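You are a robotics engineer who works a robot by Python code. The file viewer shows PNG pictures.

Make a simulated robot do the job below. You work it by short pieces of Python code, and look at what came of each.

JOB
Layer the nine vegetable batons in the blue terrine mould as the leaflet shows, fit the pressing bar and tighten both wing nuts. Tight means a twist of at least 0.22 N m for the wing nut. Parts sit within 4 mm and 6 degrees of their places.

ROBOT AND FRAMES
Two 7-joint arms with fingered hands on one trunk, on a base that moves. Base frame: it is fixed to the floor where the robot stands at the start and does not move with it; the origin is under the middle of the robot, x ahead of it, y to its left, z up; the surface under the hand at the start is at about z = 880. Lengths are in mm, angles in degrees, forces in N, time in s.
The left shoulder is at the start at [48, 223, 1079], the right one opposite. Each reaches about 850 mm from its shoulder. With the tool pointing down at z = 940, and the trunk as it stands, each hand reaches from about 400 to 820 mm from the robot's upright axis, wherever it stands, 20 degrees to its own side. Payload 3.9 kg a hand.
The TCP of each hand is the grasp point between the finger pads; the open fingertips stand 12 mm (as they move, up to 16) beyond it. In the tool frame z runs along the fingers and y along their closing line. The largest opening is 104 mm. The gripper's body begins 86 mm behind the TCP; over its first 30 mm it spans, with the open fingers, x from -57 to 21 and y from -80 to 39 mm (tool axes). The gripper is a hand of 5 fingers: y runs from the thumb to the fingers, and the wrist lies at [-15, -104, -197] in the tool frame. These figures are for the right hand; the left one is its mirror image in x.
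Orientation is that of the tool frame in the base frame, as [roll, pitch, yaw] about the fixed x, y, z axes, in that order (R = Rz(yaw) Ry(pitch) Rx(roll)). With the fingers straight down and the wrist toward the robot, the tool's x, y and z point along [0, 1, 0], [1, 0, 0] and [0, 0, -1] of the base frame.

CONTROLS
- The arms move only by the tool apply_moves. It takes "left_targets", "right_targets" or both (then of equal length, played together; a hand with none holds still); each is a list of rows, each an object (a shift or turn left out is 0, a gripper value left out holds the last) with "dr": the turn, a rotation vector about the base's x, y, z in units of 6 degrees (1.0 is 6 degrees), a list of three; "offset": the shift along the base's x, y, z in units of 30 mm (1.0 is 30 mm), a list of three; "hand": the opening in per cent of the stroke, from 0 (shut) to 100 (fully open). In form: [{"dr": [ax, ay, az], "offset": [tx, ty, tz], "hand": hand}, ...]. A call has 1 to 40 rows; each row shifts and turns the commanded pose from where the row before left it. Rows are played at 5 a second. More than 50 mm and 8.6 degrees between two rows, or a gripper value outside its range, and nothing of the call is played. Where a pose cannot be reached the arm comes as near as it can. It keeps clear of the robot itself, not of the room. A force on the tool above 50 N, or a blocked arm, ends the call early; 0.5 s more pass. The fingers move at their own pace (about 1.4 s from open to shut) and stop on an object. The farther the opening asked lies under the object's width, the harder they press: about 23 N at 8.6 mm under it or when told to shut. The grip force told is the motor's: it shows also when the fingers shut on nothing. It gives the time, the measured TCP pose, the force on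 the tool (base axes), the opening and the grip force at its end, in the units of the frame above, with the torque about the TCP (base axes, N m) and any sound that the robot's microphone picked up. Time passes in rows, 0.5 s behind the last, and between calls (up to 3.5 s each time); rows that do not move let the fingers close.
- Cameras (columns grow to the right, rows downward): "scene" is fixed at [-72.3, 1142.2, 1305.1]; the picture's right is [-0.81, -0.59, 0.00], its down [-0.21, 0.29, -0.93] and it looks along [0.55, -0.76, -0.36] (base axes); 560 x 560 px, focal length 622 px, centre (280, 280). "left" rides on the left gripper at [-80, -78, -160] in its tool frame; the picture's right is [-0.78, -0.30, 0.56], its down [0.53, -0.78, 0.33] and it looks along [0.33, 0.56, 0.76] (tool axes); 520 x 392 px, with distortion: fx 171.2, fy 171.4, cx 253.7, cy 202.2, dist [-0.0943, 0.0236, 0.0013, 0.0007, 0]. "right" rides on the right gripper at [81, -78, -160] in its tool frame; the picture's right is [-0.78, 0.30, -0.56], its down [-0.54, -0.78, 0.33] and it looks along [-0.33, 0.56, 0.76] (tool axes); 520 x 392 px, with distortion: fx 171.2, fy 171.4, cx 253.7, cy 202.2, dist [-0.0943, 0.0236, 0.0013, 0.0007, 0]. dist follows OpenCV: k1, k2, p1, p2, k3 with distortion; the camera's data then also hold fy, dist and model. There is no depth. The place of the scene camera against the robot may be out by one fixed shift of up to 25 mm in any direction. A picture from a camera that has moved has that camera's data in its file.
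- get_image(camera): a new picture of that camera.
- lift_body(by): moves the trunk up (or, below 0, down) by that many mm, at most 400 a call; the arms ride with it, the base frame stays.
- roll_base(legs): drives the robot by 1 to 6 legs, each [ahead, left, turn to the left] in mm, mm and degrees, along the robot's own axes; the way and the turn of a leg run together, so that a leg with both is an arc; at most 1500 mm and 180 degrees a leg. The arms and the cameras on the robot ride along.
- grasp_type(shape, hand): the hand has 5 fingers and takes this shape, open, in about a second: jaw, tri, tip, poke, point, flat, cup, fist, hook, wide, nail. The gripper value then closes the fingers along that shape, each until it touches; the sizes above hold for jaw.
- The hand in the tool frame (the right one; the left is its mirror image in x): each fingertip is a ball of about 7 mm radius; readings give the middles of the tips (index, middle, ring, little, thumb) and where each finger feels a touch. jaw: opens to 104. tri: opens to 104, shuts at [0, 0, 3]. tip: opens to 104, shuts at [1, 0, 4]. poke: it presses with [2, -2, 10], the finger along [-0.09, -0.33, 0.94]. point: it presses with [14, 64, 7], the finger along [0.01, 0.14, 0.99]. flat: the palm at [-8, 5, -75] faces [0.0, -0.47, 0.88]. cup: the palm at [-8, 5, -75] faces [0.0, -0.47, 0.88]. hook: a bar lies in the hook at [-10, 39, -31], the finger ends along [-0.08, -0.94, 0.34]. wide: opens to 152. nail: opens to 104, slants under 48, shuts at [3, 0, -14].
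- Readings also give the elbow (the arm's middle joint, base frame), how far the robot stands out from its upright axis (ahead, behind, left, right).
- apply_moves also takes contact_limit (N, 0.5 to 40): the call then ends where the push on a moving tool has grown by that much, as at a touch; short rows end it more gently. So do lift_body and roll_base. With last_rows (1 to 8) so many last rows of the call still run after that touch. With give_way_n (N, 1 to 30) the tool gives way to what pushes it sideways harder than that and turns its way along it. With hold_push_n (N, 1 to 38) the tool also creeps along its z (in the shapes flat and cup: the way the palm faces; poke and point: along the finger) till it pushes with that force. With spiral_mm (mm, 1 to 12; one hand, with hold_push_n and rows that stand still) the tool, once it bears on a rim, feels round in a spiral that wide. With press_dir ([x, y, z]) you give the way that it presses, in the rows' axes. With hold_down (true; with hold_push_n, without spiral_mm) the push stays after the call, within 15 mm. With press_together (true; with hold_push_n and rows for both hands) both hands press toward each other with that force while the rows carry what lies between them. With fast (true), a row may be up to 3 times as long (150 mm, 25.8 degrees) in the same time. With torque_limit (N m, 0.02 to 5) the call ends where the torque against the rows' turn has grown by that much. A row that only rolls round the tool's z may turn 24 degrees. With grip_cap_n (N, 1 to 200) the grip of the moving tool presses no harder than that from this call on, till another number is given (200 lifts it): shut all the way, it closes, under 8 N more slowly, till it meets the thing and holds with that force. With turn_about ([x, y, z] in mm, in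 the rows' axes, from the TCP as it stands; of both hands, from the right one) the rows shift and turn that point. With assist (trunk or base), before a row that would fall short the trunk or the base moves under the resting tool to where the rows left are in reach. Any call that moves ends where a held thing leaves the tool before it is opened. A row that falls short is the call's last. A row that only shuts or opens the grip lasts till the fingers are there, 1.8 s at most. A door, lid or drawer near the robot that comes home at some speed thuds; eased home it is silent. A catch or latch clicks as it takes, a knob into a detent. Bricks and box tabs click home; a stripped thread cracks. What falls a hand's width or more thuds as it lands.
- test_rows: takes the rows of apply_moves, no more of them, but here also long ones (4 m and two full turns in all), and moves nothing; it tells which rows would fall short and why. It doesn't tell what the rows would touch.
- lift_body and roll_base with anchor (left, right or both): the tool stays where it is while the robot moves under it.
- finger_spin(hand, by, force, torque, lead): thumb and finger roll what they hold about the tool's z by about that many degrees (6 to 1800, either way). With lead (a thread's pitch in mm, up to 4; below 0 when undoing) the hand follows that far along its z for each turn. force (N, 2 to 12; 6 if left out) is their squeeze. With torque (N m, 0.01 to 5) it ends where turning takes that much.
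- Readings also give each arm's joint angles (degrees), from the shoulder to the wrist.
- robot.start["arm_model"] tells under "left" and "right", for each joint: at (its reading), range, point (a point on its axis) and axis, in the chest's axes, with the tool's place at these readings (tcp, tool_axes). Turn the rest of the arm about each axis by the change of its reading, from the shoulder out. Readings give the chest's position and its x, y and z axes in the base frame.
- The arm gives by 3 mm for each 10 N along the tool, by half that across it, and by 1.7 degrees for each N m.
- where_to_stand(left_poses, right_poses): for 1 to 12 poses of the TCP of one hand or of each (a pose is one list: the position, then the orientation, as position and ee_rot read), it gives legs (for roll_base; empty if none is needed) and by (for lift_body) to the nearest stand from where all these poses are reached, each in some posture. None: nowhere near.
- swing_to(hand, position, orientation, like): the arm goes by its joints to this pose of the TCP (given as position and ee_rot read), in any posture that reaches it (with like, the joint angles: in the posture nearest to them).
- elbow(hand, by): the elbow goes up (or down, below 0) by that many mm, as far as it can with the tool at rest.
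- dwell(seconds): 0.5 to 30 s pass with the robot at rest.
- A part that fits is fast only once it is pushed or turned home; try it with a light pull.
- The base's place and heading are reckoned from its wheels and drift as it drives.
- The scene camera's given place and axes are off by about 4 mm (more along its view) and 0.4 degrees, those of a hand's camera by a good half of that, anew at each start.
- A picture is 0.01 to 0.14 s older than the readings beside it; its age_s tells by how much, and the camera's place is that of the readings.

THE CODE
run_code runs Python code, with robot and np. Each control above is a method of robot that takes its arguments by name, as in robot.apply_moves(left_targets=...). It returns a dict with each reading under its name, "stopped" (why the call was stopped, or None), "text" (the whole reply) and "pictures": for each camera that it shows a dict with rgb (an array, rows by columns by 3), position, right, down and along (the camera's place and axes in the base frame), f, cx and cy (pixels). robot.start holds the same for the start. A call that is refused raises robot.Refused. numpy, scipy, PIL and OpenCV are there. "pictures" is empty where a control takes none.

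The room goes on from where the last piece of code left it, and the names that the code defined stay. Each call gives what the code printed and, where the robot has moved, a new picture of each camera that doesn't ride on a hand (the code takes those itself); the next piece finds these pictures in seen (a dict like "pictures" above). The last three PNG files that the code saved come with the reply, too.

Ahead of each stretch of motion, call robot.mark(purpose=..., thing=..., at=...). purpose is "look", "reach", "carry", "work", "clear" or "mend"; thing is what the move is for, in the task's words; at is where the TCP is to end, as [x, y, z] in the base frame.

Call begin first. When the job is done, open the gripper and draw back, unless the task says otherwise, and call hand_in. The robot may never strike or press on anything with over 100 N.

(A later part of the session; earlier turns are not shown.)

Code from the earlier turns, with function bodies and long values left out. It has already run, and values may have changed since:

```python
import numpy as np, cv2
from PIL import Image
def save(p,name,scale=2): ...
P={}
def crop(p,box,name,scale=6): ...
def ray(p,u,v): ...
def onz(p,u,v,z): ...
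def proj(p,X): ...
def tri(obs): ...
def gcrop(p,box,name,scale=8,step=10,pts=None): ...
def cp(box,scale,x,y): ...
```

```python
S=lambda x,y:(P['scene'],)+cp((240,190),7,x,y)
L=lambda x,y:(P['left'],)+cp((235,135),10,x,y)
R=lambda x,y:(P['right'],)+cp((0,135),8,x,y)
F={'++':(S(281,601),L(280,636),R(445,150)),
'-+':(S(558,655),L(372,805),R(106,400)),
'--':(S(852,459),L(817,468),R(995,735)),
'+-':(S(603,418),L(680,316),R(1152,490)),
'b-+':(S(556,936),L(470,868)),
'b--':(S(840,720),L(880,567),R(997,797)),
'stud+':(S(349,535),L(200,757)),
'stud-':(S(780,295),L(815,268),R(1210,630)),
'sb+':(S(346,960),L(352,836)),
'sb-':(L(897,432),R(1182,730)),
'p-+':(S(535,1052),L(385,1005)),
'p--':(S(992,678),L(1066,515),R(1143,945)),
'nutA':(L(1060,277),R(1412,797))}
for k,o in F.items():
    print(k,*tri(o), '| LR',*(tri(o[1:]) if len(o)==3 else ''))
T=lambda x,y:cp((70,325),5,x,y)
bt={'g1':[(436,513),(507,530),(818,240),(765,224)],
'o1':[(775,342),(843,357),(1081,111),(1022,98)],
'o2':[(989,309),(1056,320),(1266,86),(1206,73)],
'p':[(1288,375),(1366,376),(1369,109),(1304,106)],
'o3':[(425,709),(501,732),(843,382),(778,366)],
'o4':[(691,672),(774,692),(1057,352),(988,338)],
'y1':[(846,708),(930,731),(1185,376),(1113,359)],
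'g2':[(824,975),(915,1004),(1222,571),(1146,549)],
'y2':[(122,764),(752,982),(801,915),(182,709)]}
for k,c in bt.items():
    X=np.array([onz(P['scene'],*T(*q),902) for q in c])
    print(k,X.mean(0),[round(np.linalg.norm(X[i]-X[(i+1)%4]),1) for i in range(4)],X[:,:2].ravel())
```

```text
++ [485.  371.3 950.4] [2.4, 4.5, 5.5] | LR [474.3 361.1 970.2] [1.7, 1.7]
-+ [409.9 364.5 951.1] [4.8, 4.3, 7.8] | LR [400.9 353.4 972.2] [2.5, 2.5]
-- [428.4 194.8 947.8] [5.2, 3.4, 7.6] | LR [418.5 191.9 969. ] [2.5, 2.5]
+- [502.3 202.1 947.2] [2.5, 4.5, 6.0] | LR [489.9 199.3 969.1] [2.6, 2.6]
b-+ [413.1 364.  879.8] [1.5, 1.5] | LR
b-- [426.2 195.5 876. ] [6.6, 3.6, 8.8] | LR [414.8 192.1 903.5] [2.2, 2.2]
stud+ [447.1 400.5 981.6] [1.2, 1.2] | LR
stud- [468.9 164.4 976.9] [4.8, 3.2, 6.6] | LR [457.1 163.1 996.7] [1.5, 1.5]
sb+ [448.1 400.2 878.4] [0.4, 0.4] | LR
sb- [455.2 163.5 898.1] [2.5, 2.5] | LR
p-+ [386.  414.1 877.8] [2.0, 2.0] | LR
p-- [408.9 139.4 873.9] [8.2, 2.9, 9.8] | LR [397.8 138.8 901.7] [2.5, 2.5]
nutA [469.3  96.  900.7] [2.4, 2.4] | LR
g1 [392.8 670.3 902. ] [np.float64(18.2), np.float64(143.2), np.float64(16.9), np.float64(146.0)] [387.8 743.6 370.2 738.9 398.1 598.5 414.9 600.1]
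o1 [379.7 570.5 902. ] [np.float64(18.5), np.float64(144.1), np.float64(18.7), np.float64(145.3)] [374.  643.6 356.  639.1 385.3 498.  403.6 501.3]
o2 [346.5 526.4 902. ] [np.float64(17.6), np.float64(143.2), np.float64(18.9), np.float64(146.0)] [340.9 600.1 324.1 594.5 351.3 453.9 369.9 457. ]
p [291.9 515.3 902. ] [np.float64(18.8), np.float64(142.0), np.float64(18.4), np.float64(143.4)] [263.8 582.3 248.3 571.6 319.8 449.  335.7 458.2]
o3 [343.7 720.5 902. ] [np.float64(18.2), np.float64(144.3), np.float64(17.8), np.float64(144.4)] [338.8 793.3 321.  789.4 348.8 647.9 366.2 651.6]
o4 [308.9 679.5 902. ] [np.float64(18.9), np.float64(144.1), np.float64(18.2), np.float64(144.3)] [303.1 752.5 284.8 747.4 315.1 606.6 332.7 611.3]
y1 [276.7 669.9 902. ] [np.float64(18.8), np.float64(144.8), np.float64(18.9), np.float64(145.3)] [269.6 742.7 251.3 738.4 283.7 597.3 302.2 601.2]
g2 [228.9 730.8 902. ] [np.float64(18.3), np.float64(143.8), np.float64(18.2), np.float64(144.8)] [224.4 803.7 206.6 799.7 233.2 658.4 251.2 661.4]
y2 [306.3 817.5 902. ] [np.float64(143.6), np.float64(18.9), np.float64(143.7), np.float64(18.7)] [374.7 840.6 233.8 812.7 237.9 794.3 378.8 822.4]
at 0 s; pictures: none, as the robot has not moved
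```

```python
from scipy.spatial.transform import Rotation as Rot
def Rm(e): return Rot.from_euler('xyz',e,degrees=True).as_matrix()
def tips(r,h): return np.array(r[h+'_position'])+np.array(r[h+'_fingertips'])@Rm(r[h+'_ee_rot']).T
st=robot.start
tp=np.vstack([tips(st,'left'),tips(st,'right')])
print(tp); print(proj(P['scene'],tp))
gcrop(P['scene'],(350,0,560,140),'a.png',8,pts=tp)
gcrop(P['left'],(190,0,400,310),'b.png',5,pts=tp)
gcrop(P['right'],(180,120,400,320),'c.png',6,pts=tp)
```

```text
[[ 294.4  278.1 1248.6]
 [ 296.   295.2 1248. ]
 [ 297.2  312.6 1251.9]
 [ 293.9  327.6 1270.6]
 [ 178.   284.6 1250.6]
 [ 491.8   49.4 1192.7]
 [ 492.5   32.8 1190.7]
 [ 492.9   15.5 1195.3]
 [ 491.     0.6 1214.7]
 [ 374.9   43.3 1194.3]]
[[429.9  85.3]
 [423.8  86.4]
 [417.9  84. ]
 [416.6  70. ]
 [512.7  87.4]
 [378.  106. ]
 [381.7 106.3]
 [385.8 103.2]
 [390.8  92.3]
 [438.1 108.4]]
at 0 s; pictures: a.png, b.png, c.png
```

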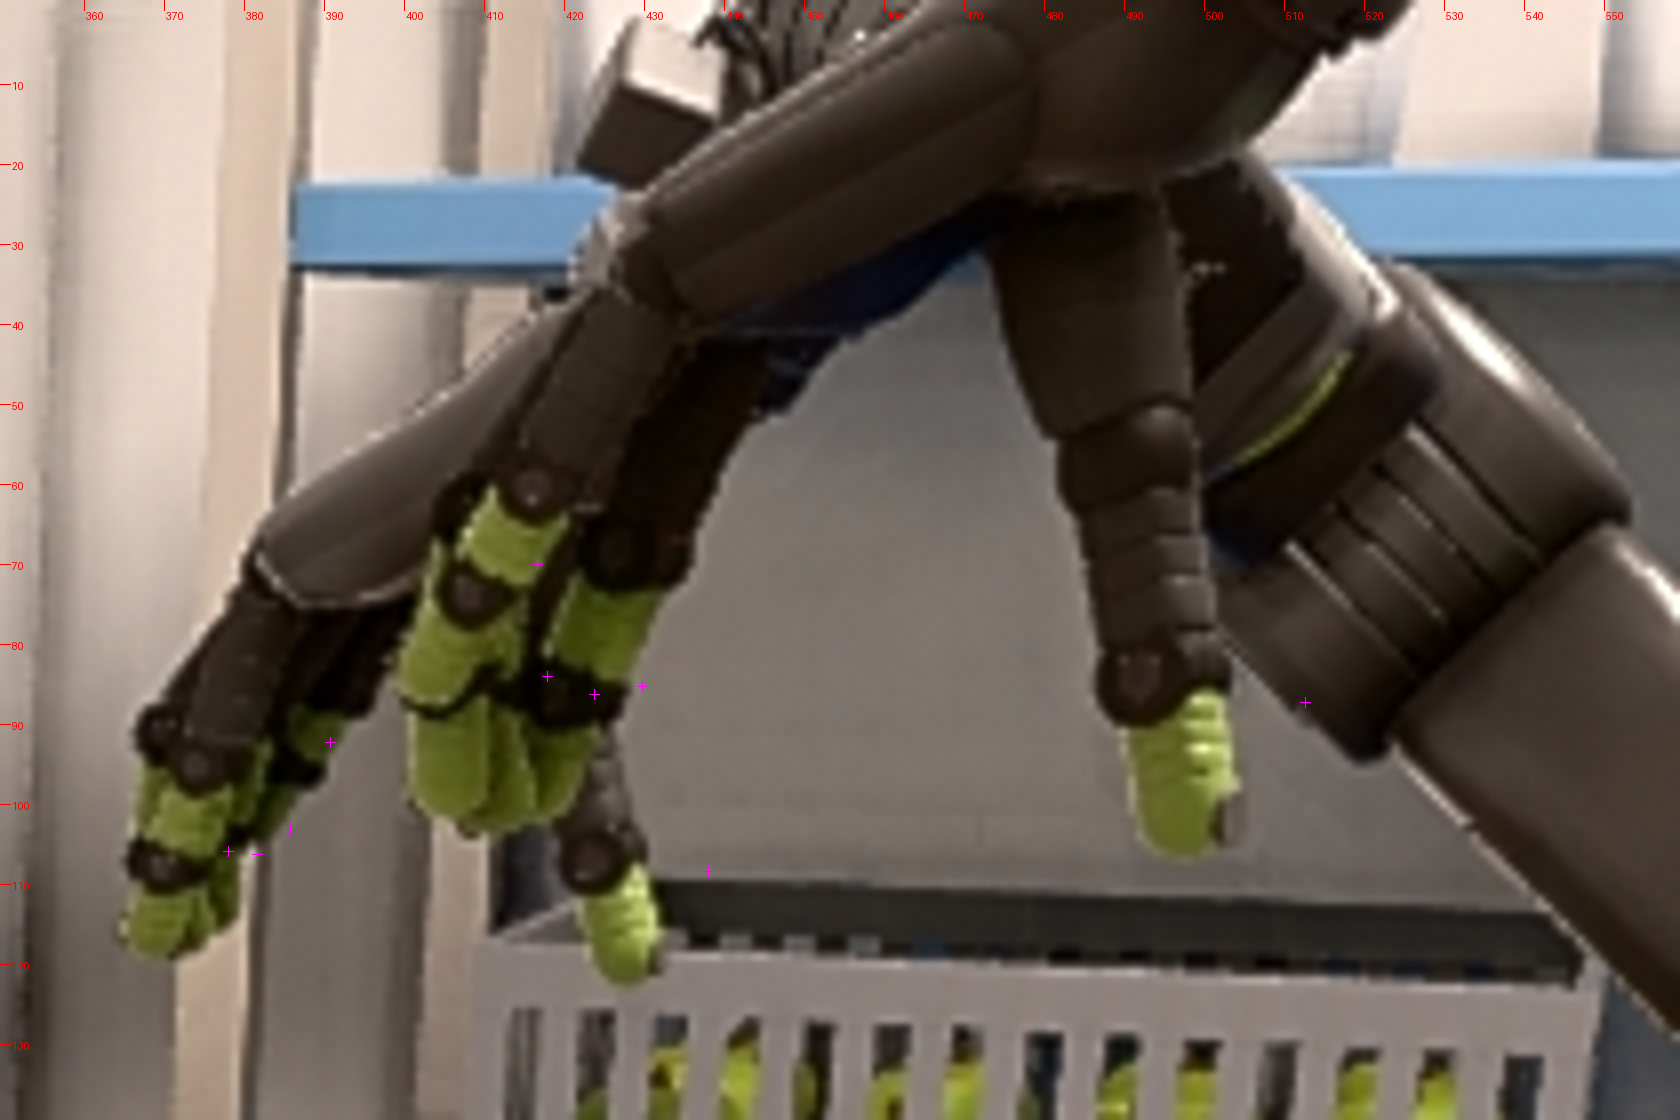

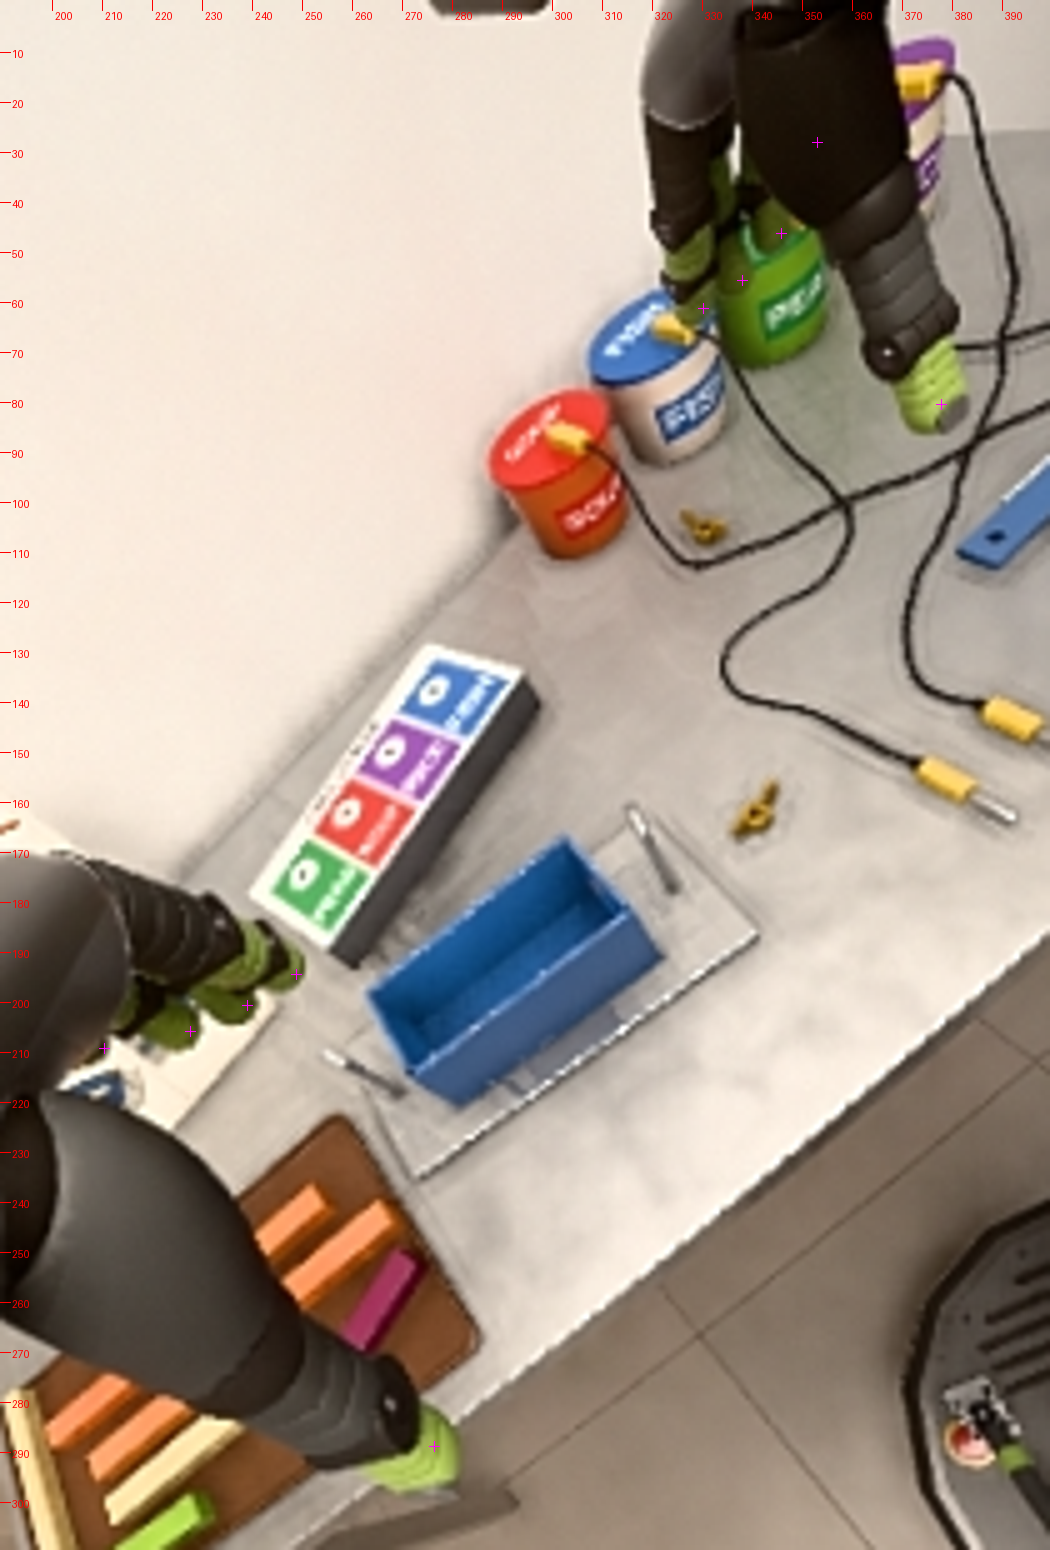

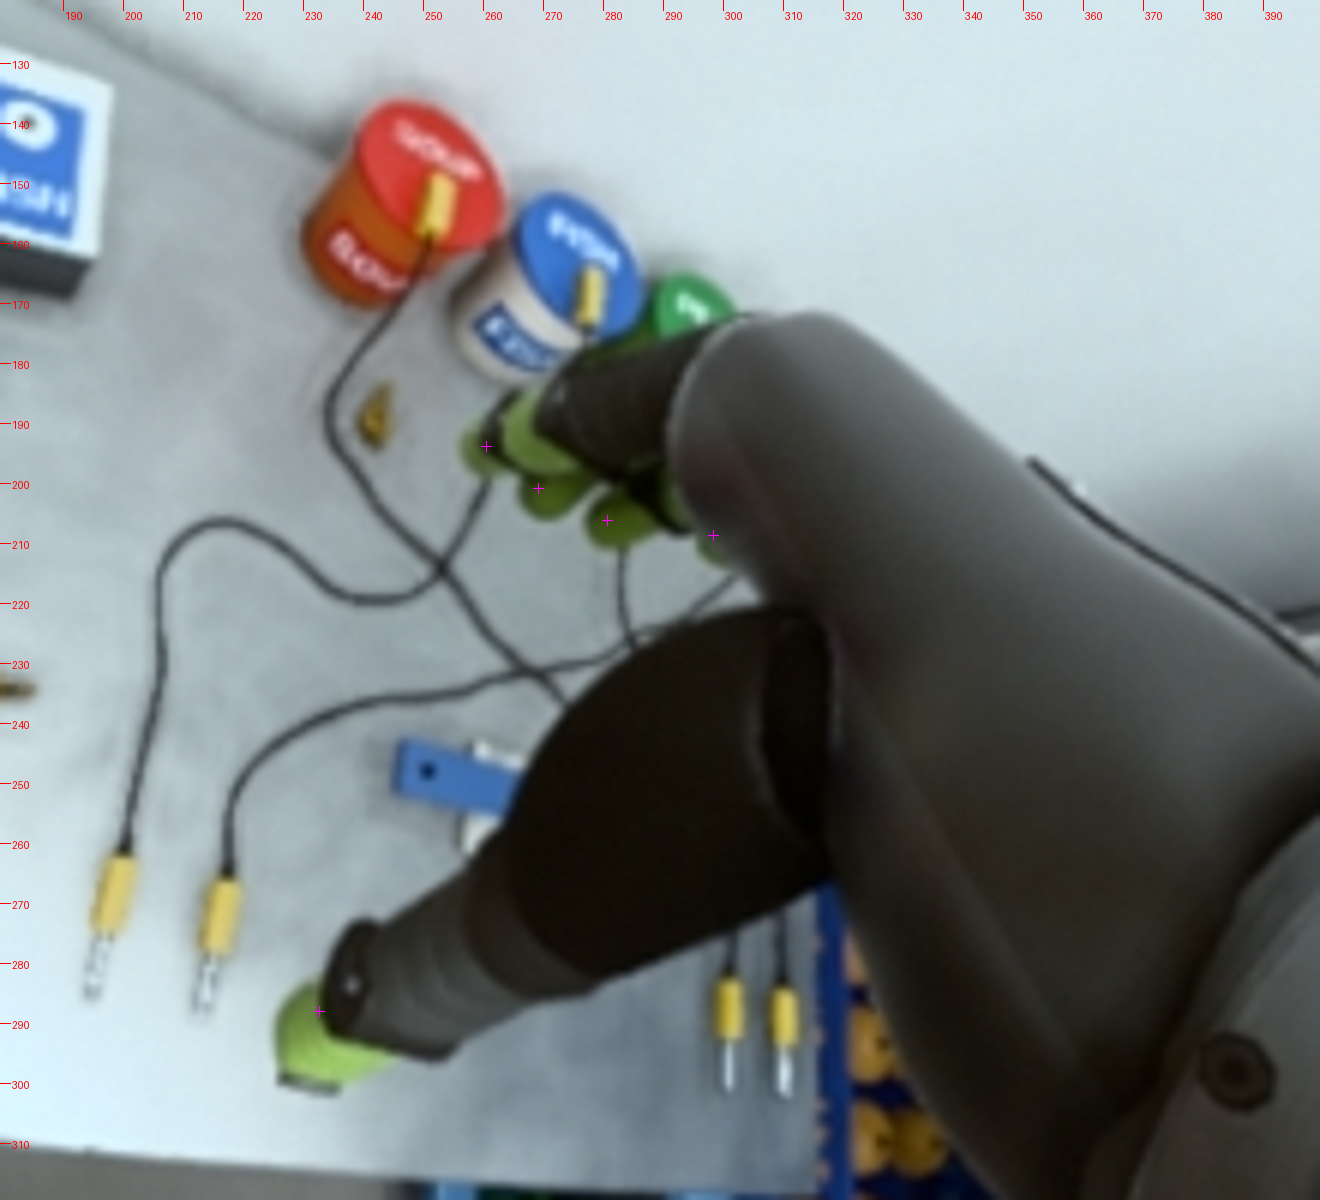

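```python
gcrop(P['scene'],(170,230,280,320),'a.png',12)
gcrop(P['right'],(40,90,210,180),'b.png',9)
gcrop(P['left'],(310,20,520,130),'c.png',8)
```

```text
at 0 s; pictures: a.png, b.png, c.png
```

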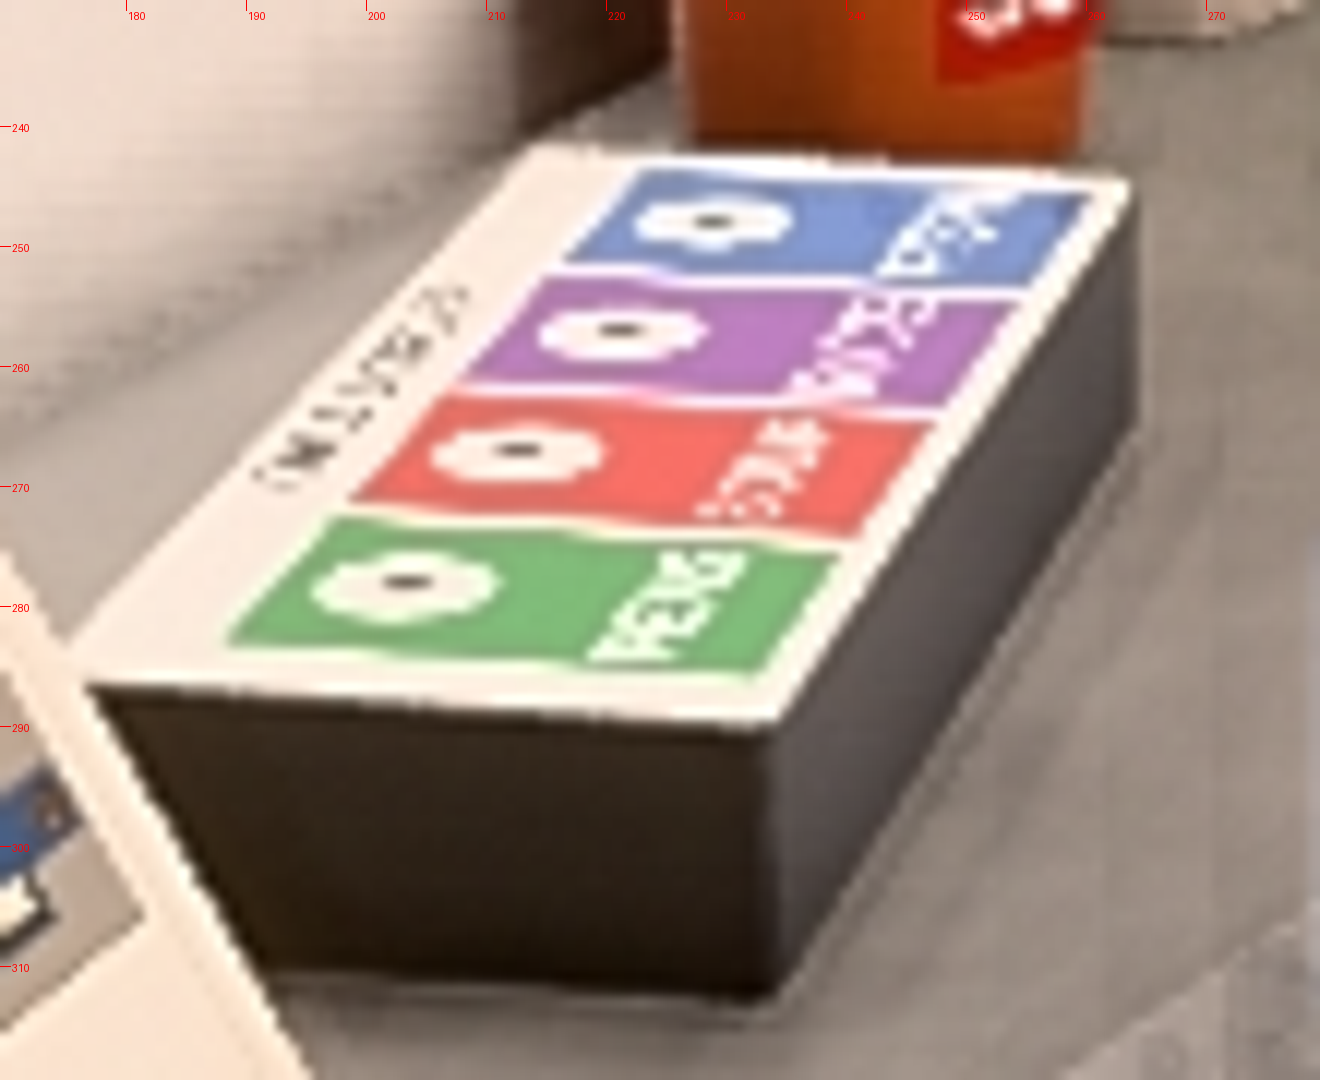

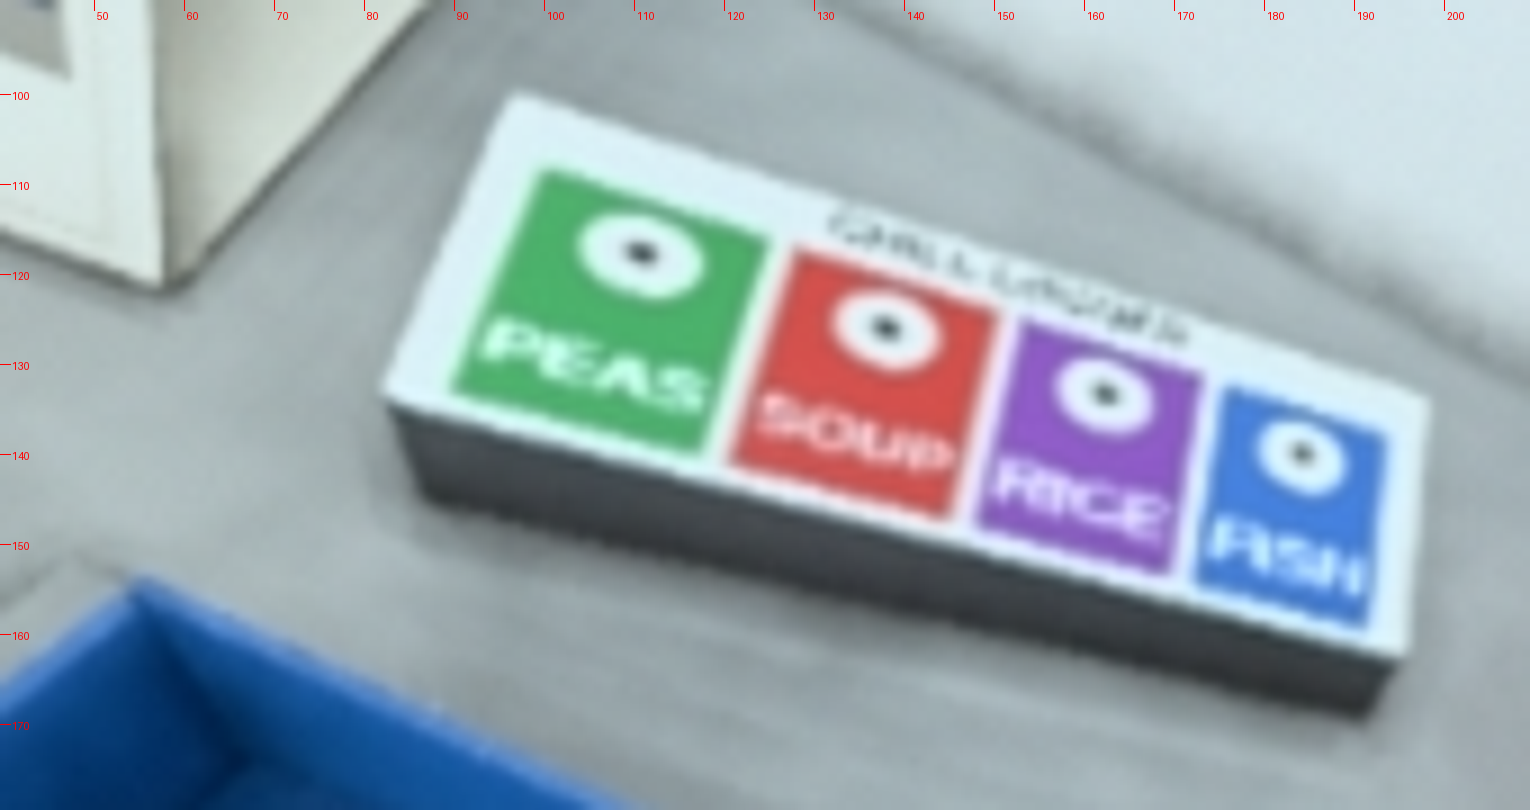

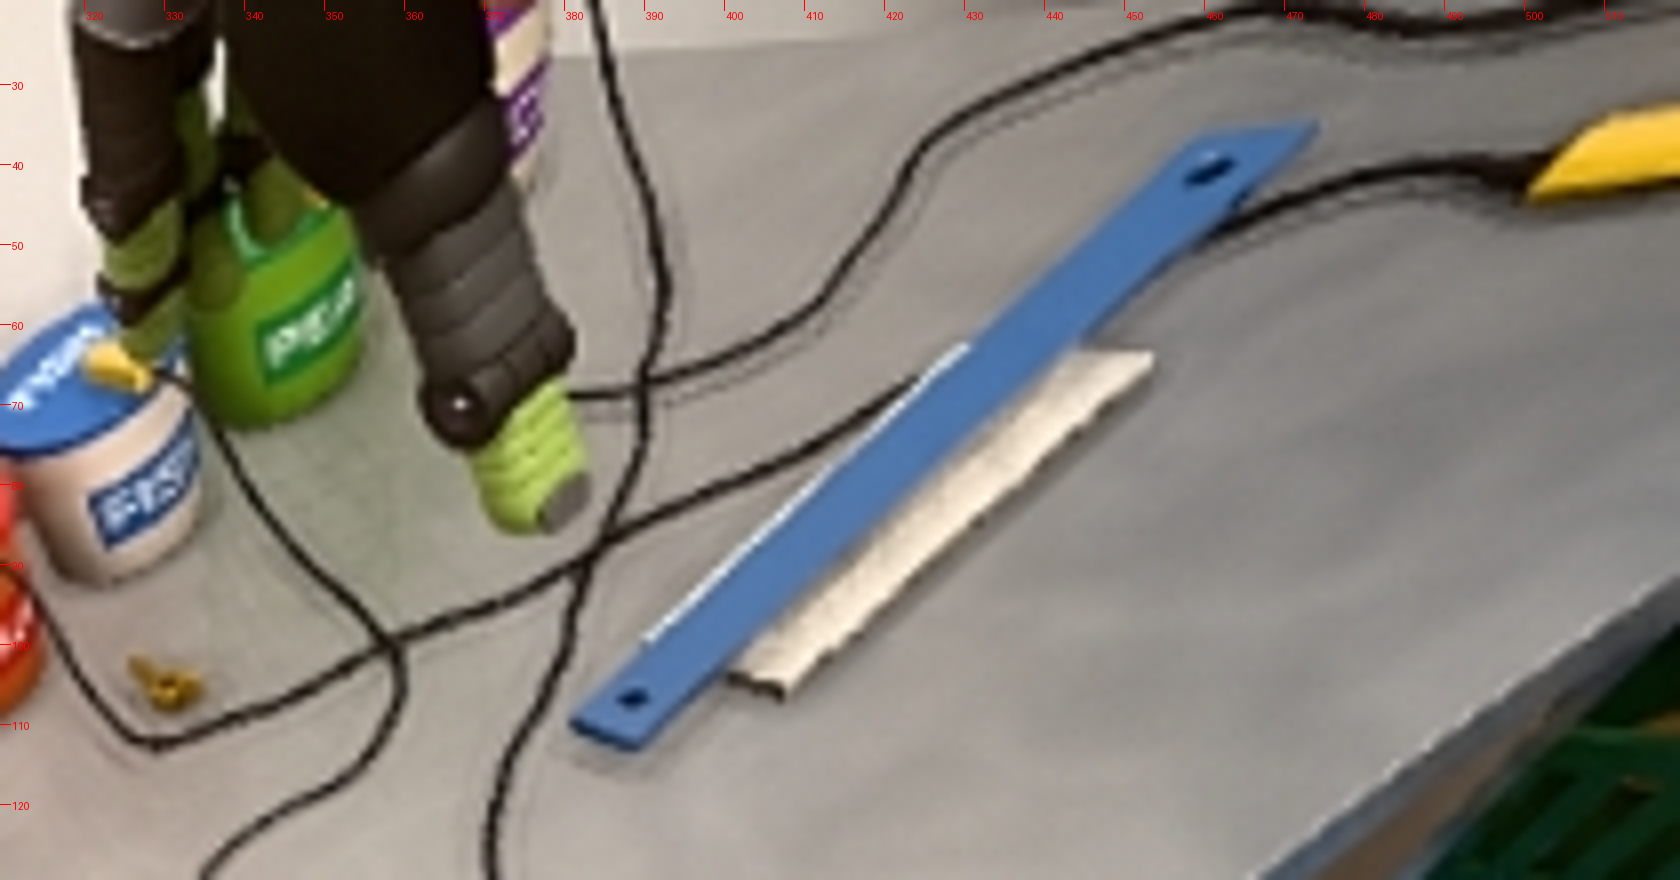

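```python
gcrop(P['left'],(180,215,300,340),'a.png',11)
gcrop(P['scene'],(360,200,470,280),'b.png',14)
```

```text
at 0 s; pictures: a.png, b.png
```

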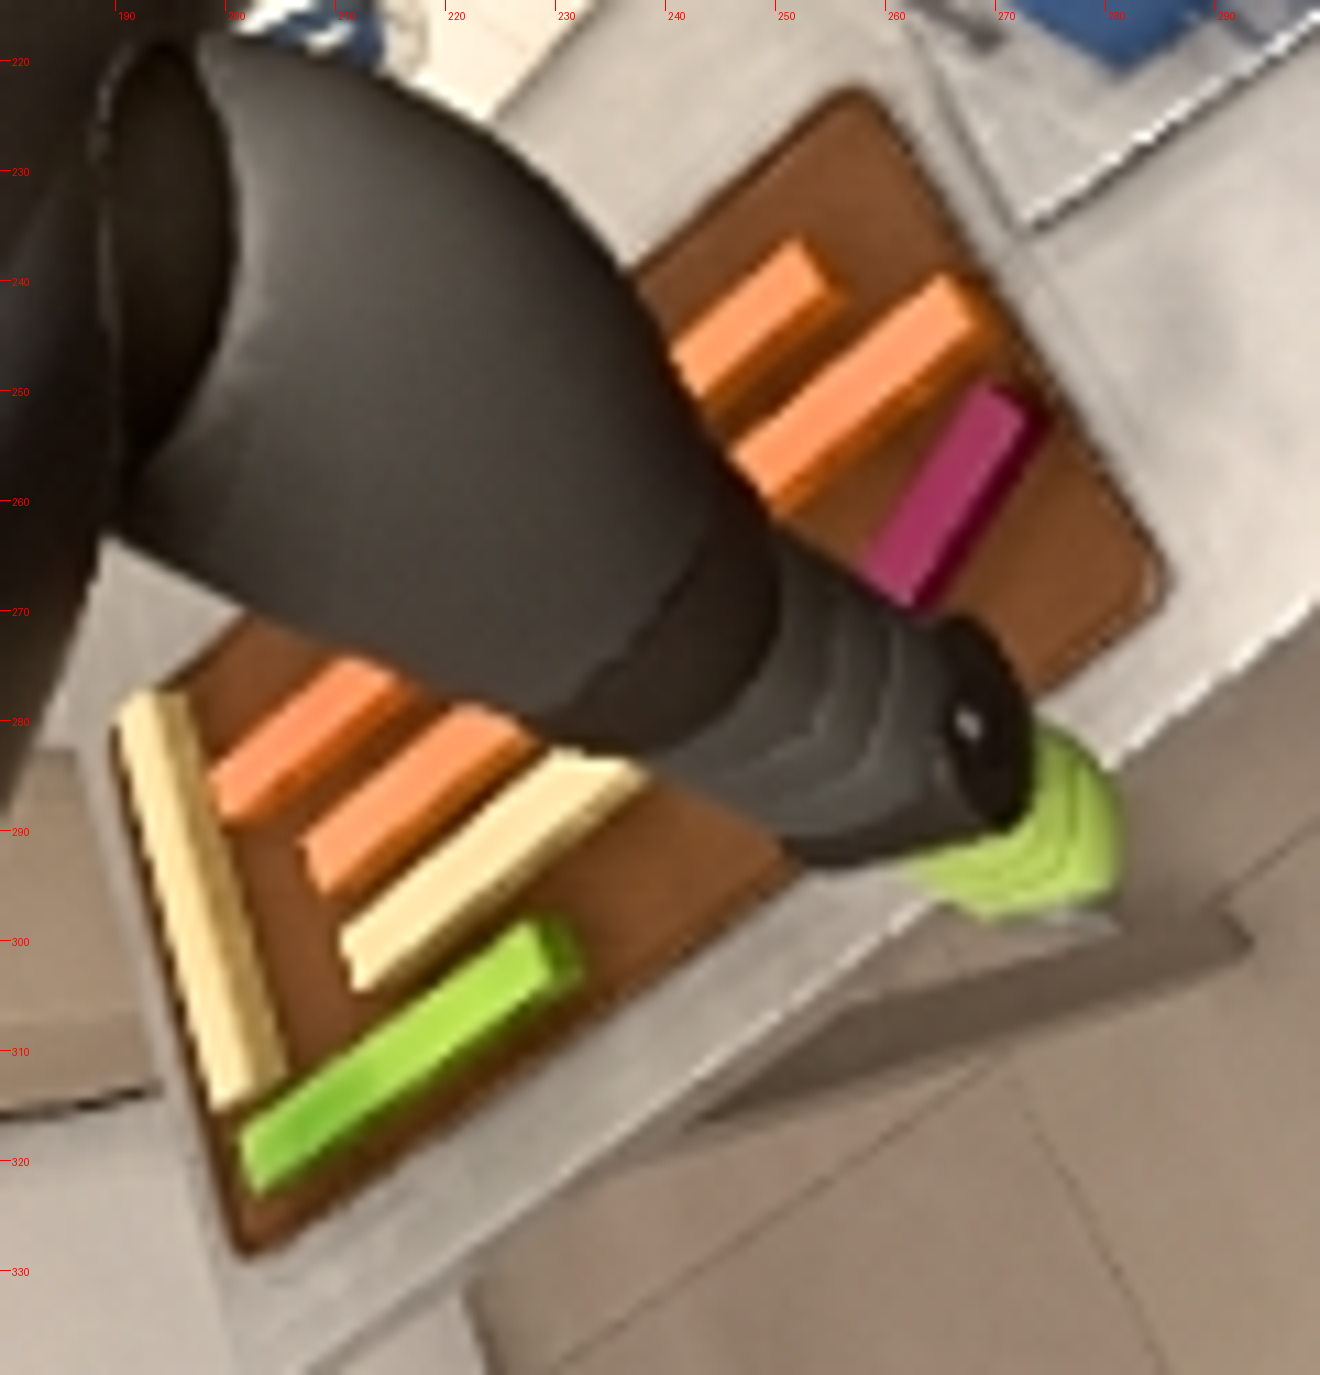

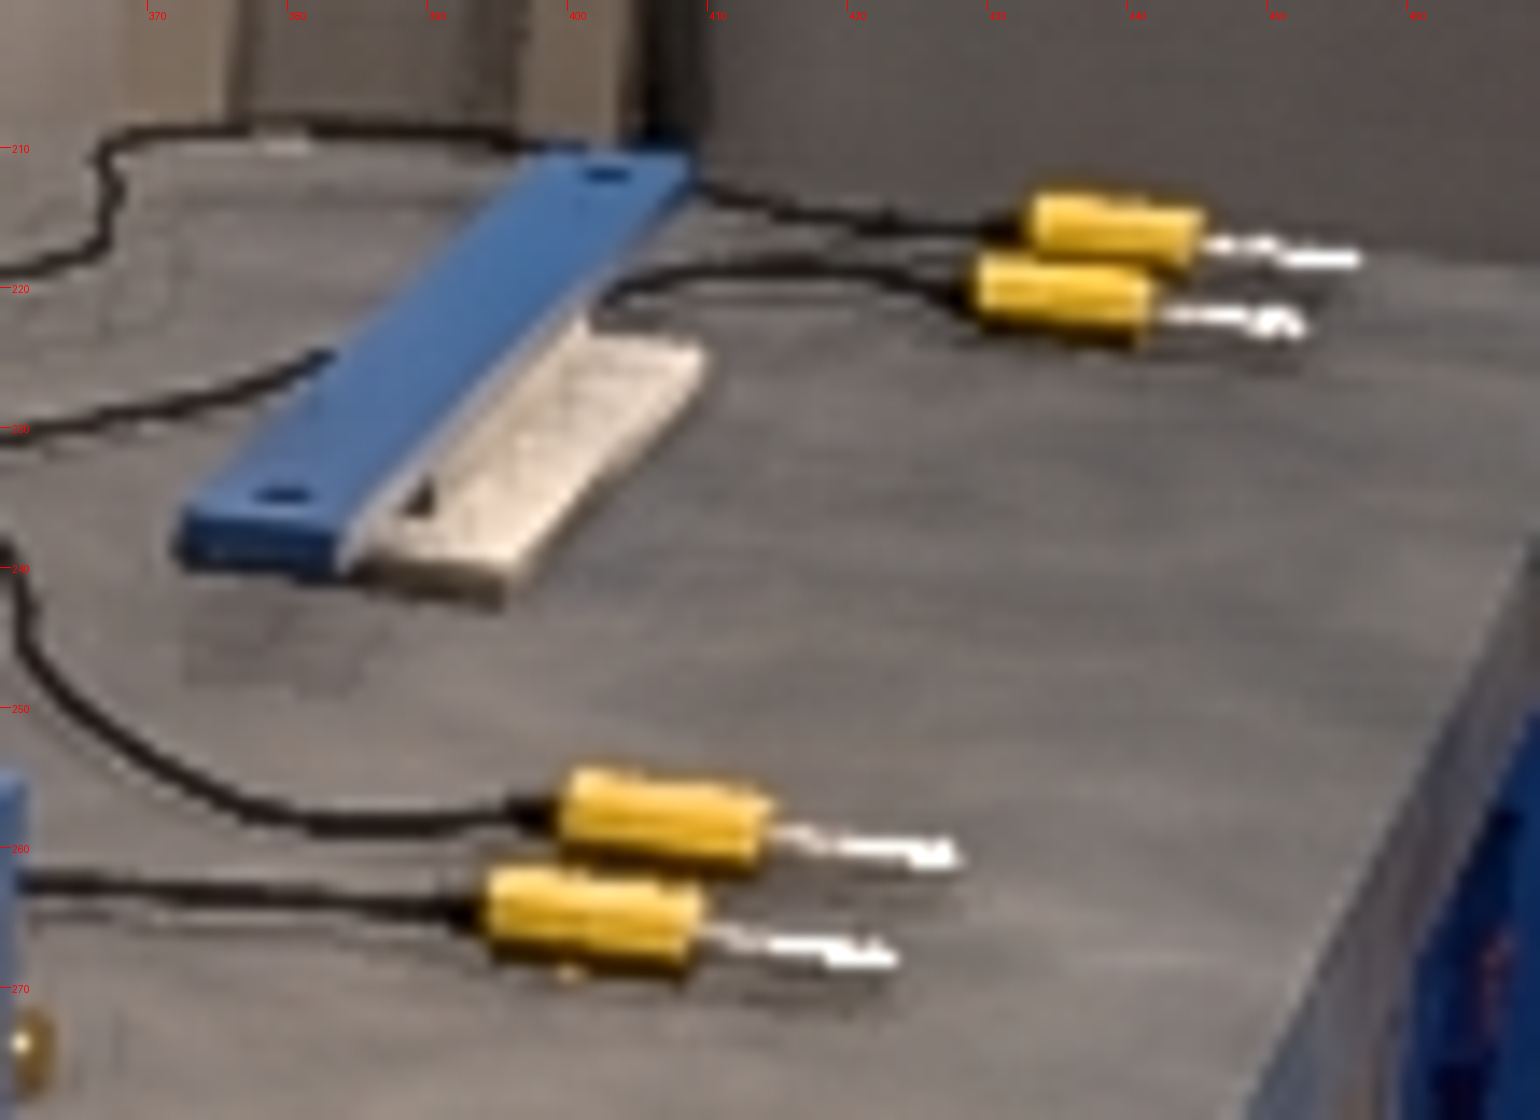

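```python
from scipy.optimize import least_squares
PICS={'S0':('scene',P['scene']),'L0':('left',P['left']),'R0':('right',P['right'])}
OBS=[]  # (pic, point, u, v, sigma)
KNOWN={}
def add(pic,box,scale,d,s=0.5):
    for k,(x,y) in d.items(): OBS.append((pic,k)+cp(box,scale,x,y)+(s,))
add('S0',(240,190),7,{'++':(281,601),'-+':(558,655),'--':(852,459),'+-':(603,418),'b-+':(556,936),'b--':(840,720),'stud+':(349,535),'stud-':(780,295),'sb+':(346,960),'p-+':(535,1052),'p--':(992,678),'nutB':(378,352)},0.6)
add('L0',(235,135),10,{'++':(280,636),'-+':(372,805),'--':(817,468),'+-':(680,316),'b-+':(470,868),'b--':(880,567),'stud+':(200,757),'stud-':(815,268),'sb+':(352,836),'sb-':(897,432),'p-+':(385,1005),'p--':(1066,515),'nutA':(1060,277)},0.6)
add('R0',(0,135),8,{'++':(445,150),'-+':(106,400),'--':(995,735),'+-':(1152,490),'b--':(997,797),'stud-':(1210,630),'sb-':(1182,730),'p--':(1143,945),'nutA':(1412,797)},0.6)
add('L0',(235,135),10,{'peas':(155,400),'soup':(243,274),'rice':(328,153),'fish':(414,32)},0.25)
add('S0',(170,230),12,{'peas':(406,584),'soup':(518,452),'rice':(621,331),'fish':(714,222)},0.3)
add('R0',(40,90),9,{'peas':(641,253),'soup':(886,327),'rice':(1104,393),'fish':(1302,454)},0.25)
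add('S0',(360,200),14,{'h+':(283,494),'h-':(606,174)},0.3)
add('L0',(310,20),8,{'h+':(633,697),'h-':(1209,170),'nutB':(168,686)},0.4)
add('R0',(180,120),6,{'h+':(428,770),'nutB':(375,418)},0.4)
add('S0',(70,325),5,{'o1a':(1022,98),'o1b':(1081,111),'o2a':(1206,73),'o2b':(1266,86),'pa':(1304,106),'pb':(1369,109),'g2a':(1146,549),'g2b':(1222,571),'g2c':(915,1004),'g2d':(824,975),'y1c':(930,731),'y1d':(846,708),'y2d':(122,764),'y2c':(752,982)},0.5)
add('L0',(180,215),11,{'o1a':(797,238),'o1b':(825,283),'o2a':(948,274),'o2b':(978,323),'pa':(985,382),'pb':(1032,412),'g2a':(530,918),'g2b':(551,972),'g2c':(257,1194),'g2d':(236,1138),'y1c':(358,994),'y1d':(338,938),'y2d':(114,715),'y2c':(215,1112)},0.6)
add('S0',(350,0),8,{'Lth':(1184,808),'Rth':(626,950)},1.0)
add('L0',(190,0),5,{'Rth':(934,402)},1.0)
KNOWN['Lth']=(tp[4],2.5);KNOWN['Rth']=(tp[9],2.5)
CAL={c:np.zeros(6) for c in ['scene','left','right']}
def corr(cam,p,cal=None):
    c=(CAL if cal is None else cal)[cam]
    A=np.array([p['right'],p['down'],p['along']]).T
    q=dict(p)
    q['position']=np.array(p['position'])+(c[:3] if cam=='scene' else A@c[:3])
    A=A@Rot.from_rotvec(np.radians(c[3:])).as_matrix()
    q['right'],q['down'],q['along']=A.T
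    return q
PT={}
EXTRA=[]
def BA(verbose=True):
    names=sorted({o[1] for o in OBS if sum(1 for q in OBS if q[1]==o[1])>1 or o[1] in KNOWN})
    for n in names:
        if n not in PT:
            PT[n]=KNOWN[n][0] if n in KNOWN else tri([(corr(*PICS[o[0]]),o[2],o[3]) for o in OBS if o[1]==n])[0]
    cams=['scene','left','right']; idx={n:i for i,n in enumerate(names)}
    ob=[o for o in OBS if o[1] in idx]
    grp={k:[o for o in ob if o[0]==k] for k in PICS}; grp={k:g for k,g in grp.items() if g}
    def res(x):
        cal={c:x[6*i:6*i+6] for i,c in enumerate(cams)}; X=x[18:].reshape(-1,3); r=[]
        for k,g in grp.items():
            uv=proj(corr(*PICS[k],cal),X[[idx[o[1]] for o in g]])
            r.append(((uv-np.array([o[2:4] for o in g]))/np.array([[o[4]] for o in g])).ravel())
        r+= [cal['scene'][:3]/15,cal['scene'][3:]/.35]
        for c in cams[1:]: r+=[cal[c][:3]/2,cal[c][3:]/.25]
        for n,(v,s) in KNOWN.items():
            if n in idx: r.append((X[idx[n]]-v)/s)
        for f in EXTRA: r.append(np.atleast_1d(f(lambda n:X[idx[n]])))
        return np.concatenate(r)
    x0=np.concatenate([CAL[c] for c in cams]+[PT[n] for n in names])
    s=least_squares(res,x0,loss='soft_l1',f_scale=1.5)
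    for i,c in enumerate(cams): CAL[c]=s.x[6*i:6*i+6]
    for n in names: PT[n]=s.x[18:].reshape(-1,3)[idx[n]]
    r=res(s.x); i=0
    for k,g in grp.items():
        for o in g:
            if np.hypot(*r[i:i+2])>2.5: print('outlier',k,o[1],r[i:i+2]*o[4])
            i+=2
    print('rms',np.sqrt(np.mean(r**2)),{c:np.round(v,2).tolist() for c,v in CAL.items()})
    if verbose:
        for n in names: print(n,PT[n])
BA()
```

```text
rms 0.35624951861904935 {'scene': [-15.76, 3.18, 15.54, 0.22, 0.15, 0.16], 'left': [0.95, 0.0, 0.07, -0.12, 0.21, -0.04], 'right': [-0.52, -0.72, 0.64, 0.09, -0.02, 0.14]}
++ [476.6 363.7 964.7]
+- [490.9 198.9 964.4]
-+ [402.9 356.7 965. ]
-- [419.3 191.6 964.4]
Lth [ 177.7  284.5 1251.3]
Rth [ 374.7   43.5 1195. ]
b-+ [402.3 356.8 894.8]
b-- [417.5 192.9 892.5]
fish [708.2 220.3 931.6]
g2a [246.7 645.5 905.4]
g2b [228.6 641.7 904.7]
g2c [200.6 789.4 905.5]
g2d [218.5 794.1 906.4]
h+ [ 535.3 -114.5  908.5]
h- [ 583.9 -340.3  908.1]
nutA [472.1  94.8 892.8]
nutB [712.9 -18.  889.7]
o1a [405.6 476.8 904.9]
o1b [387.2 472.6 904.3]
o2a [370.1 431.1 904.9]
o2b [351.1 427.4 904.6]
p-+ [376.6 405.7 891.7]
p-- [400.4 138.5 890.9]
pa [334.7 432.3 904.7]
pb [319.1 421.3 903.9]
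peas [630.5 382.9 931.9]
rice [682.2 274.6 931.9]
sb+ [437.4 392.4 892.7]
sb- [457.4 163.3 891. ]
soup [656.6 328.6 931.8]
stud+ [436.4 392.4 997. ]
stud- [457.8 162.8 994.9]
y1c [246.5 725.9 905.9]
y1d [265.4 730.3 906. ]
y2c [228.5 803.  906. ]
y2d [375.2 830.7 905.6]
at 0 s; pictures: none, as the robot has not moved
```

```python
S0=corr(*PICS['S0']);L0=corr(*PICS['L0']);R0=corr(*PICS['R0'])
BT={}
for k,c in bt.items():
    X=np.array([onz(S0,*T(*q),905.2) for q in c])
    e=[X[(i+1)%4]-X[i] for i in range(4)]; n=[np.linalg.norm(v) for v in e]
    i=int(np.argmax(n)); d=e[i]-e[(i+2)%4]; a=np.degrees(np.arctan2(d[1],d[0]))%180
    BT[k]=(X.mean(0),a)
    print(k,X.mean(0),round(a,1),np.round(n,1))
# baton heights
def height(p,top,uv):
    o,d=ray(p,*uv); t=((top[:2]-o[:2])@d[:2])/(d[:2]@d[:2]); return (o+t*d)[2]
for a,b in [((915,1004),(919,1081)),((930,731),(933,799)),((501,732),(506,804)),((507,530),(512,596)),((752,982),(755,1058)),((1366,376),(1364,438)),((774,692),(774,764))]:
    print(height(S0,onz(S0,*T(*a),905.2),T(*b)))
print('logger bottom',height(S0,onz(S0,*cp((170,230),12,772,727),931.8),cp((170,230),12,772,1000)))
print('plate', onz(S0,*S(85,942)[1:],892), height(S0,onz(S0,*S(85,942)[1:],892),S(86,980)[1:]))
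gcrop(S0,(265,225,385,335),'a.png',13)
for q in [(443,178),(175,388),(975,706),(1115,497)]: print(onz(R0,*cp((0,135),8,*q),964.5))
```

```text
g1 [394.2 653.3 905.2] 100.9 [ 18.9 149.1  17.6 152. ]
o1 [380.5 549.6 905.2] 101.7 [ 19.3 150.2  19.4 151.5]
o2 [345.9 503.9 905.2] 101.1 [ 18.3 149.3  19.7 152.2]
p [289.  492.9 905.2] 120.0 [ 19.5 148.2  19.1 149.7]
o3 [343.2 705.9 905.2] 101.0 [ 18.9 150.   18.5 150.2]
o4 [307.  663.5 905.2] 101.9 [ 19.6 149.9  18.9 150.2]
y1 [273.4 653.8 905.2] 102.8 [ 19.5 150.6  19.6 151.1]
g2 [223.9 717.4 905.2] 100.5 [ 18.9 149.4  18.9 150.4]
y2 [304.5 806.8 905.2] 10.9 [149.1  19.6 149.2  19.4]
887.0904980478529
887.8696575848753
886.8765011094895
887.1400551216848
887.2504351325151
887.170443616601
886.66555085798
logger bottom 889.7473429323622
plate [494.  418.4 892. ] 882.1738631612623
[471.  359.6 964.5]
[409.  352.6 964.5]
[423.4 199.2 964.5]
[485.  204.9 964.5]
at 0 s; pictures: a.png
```

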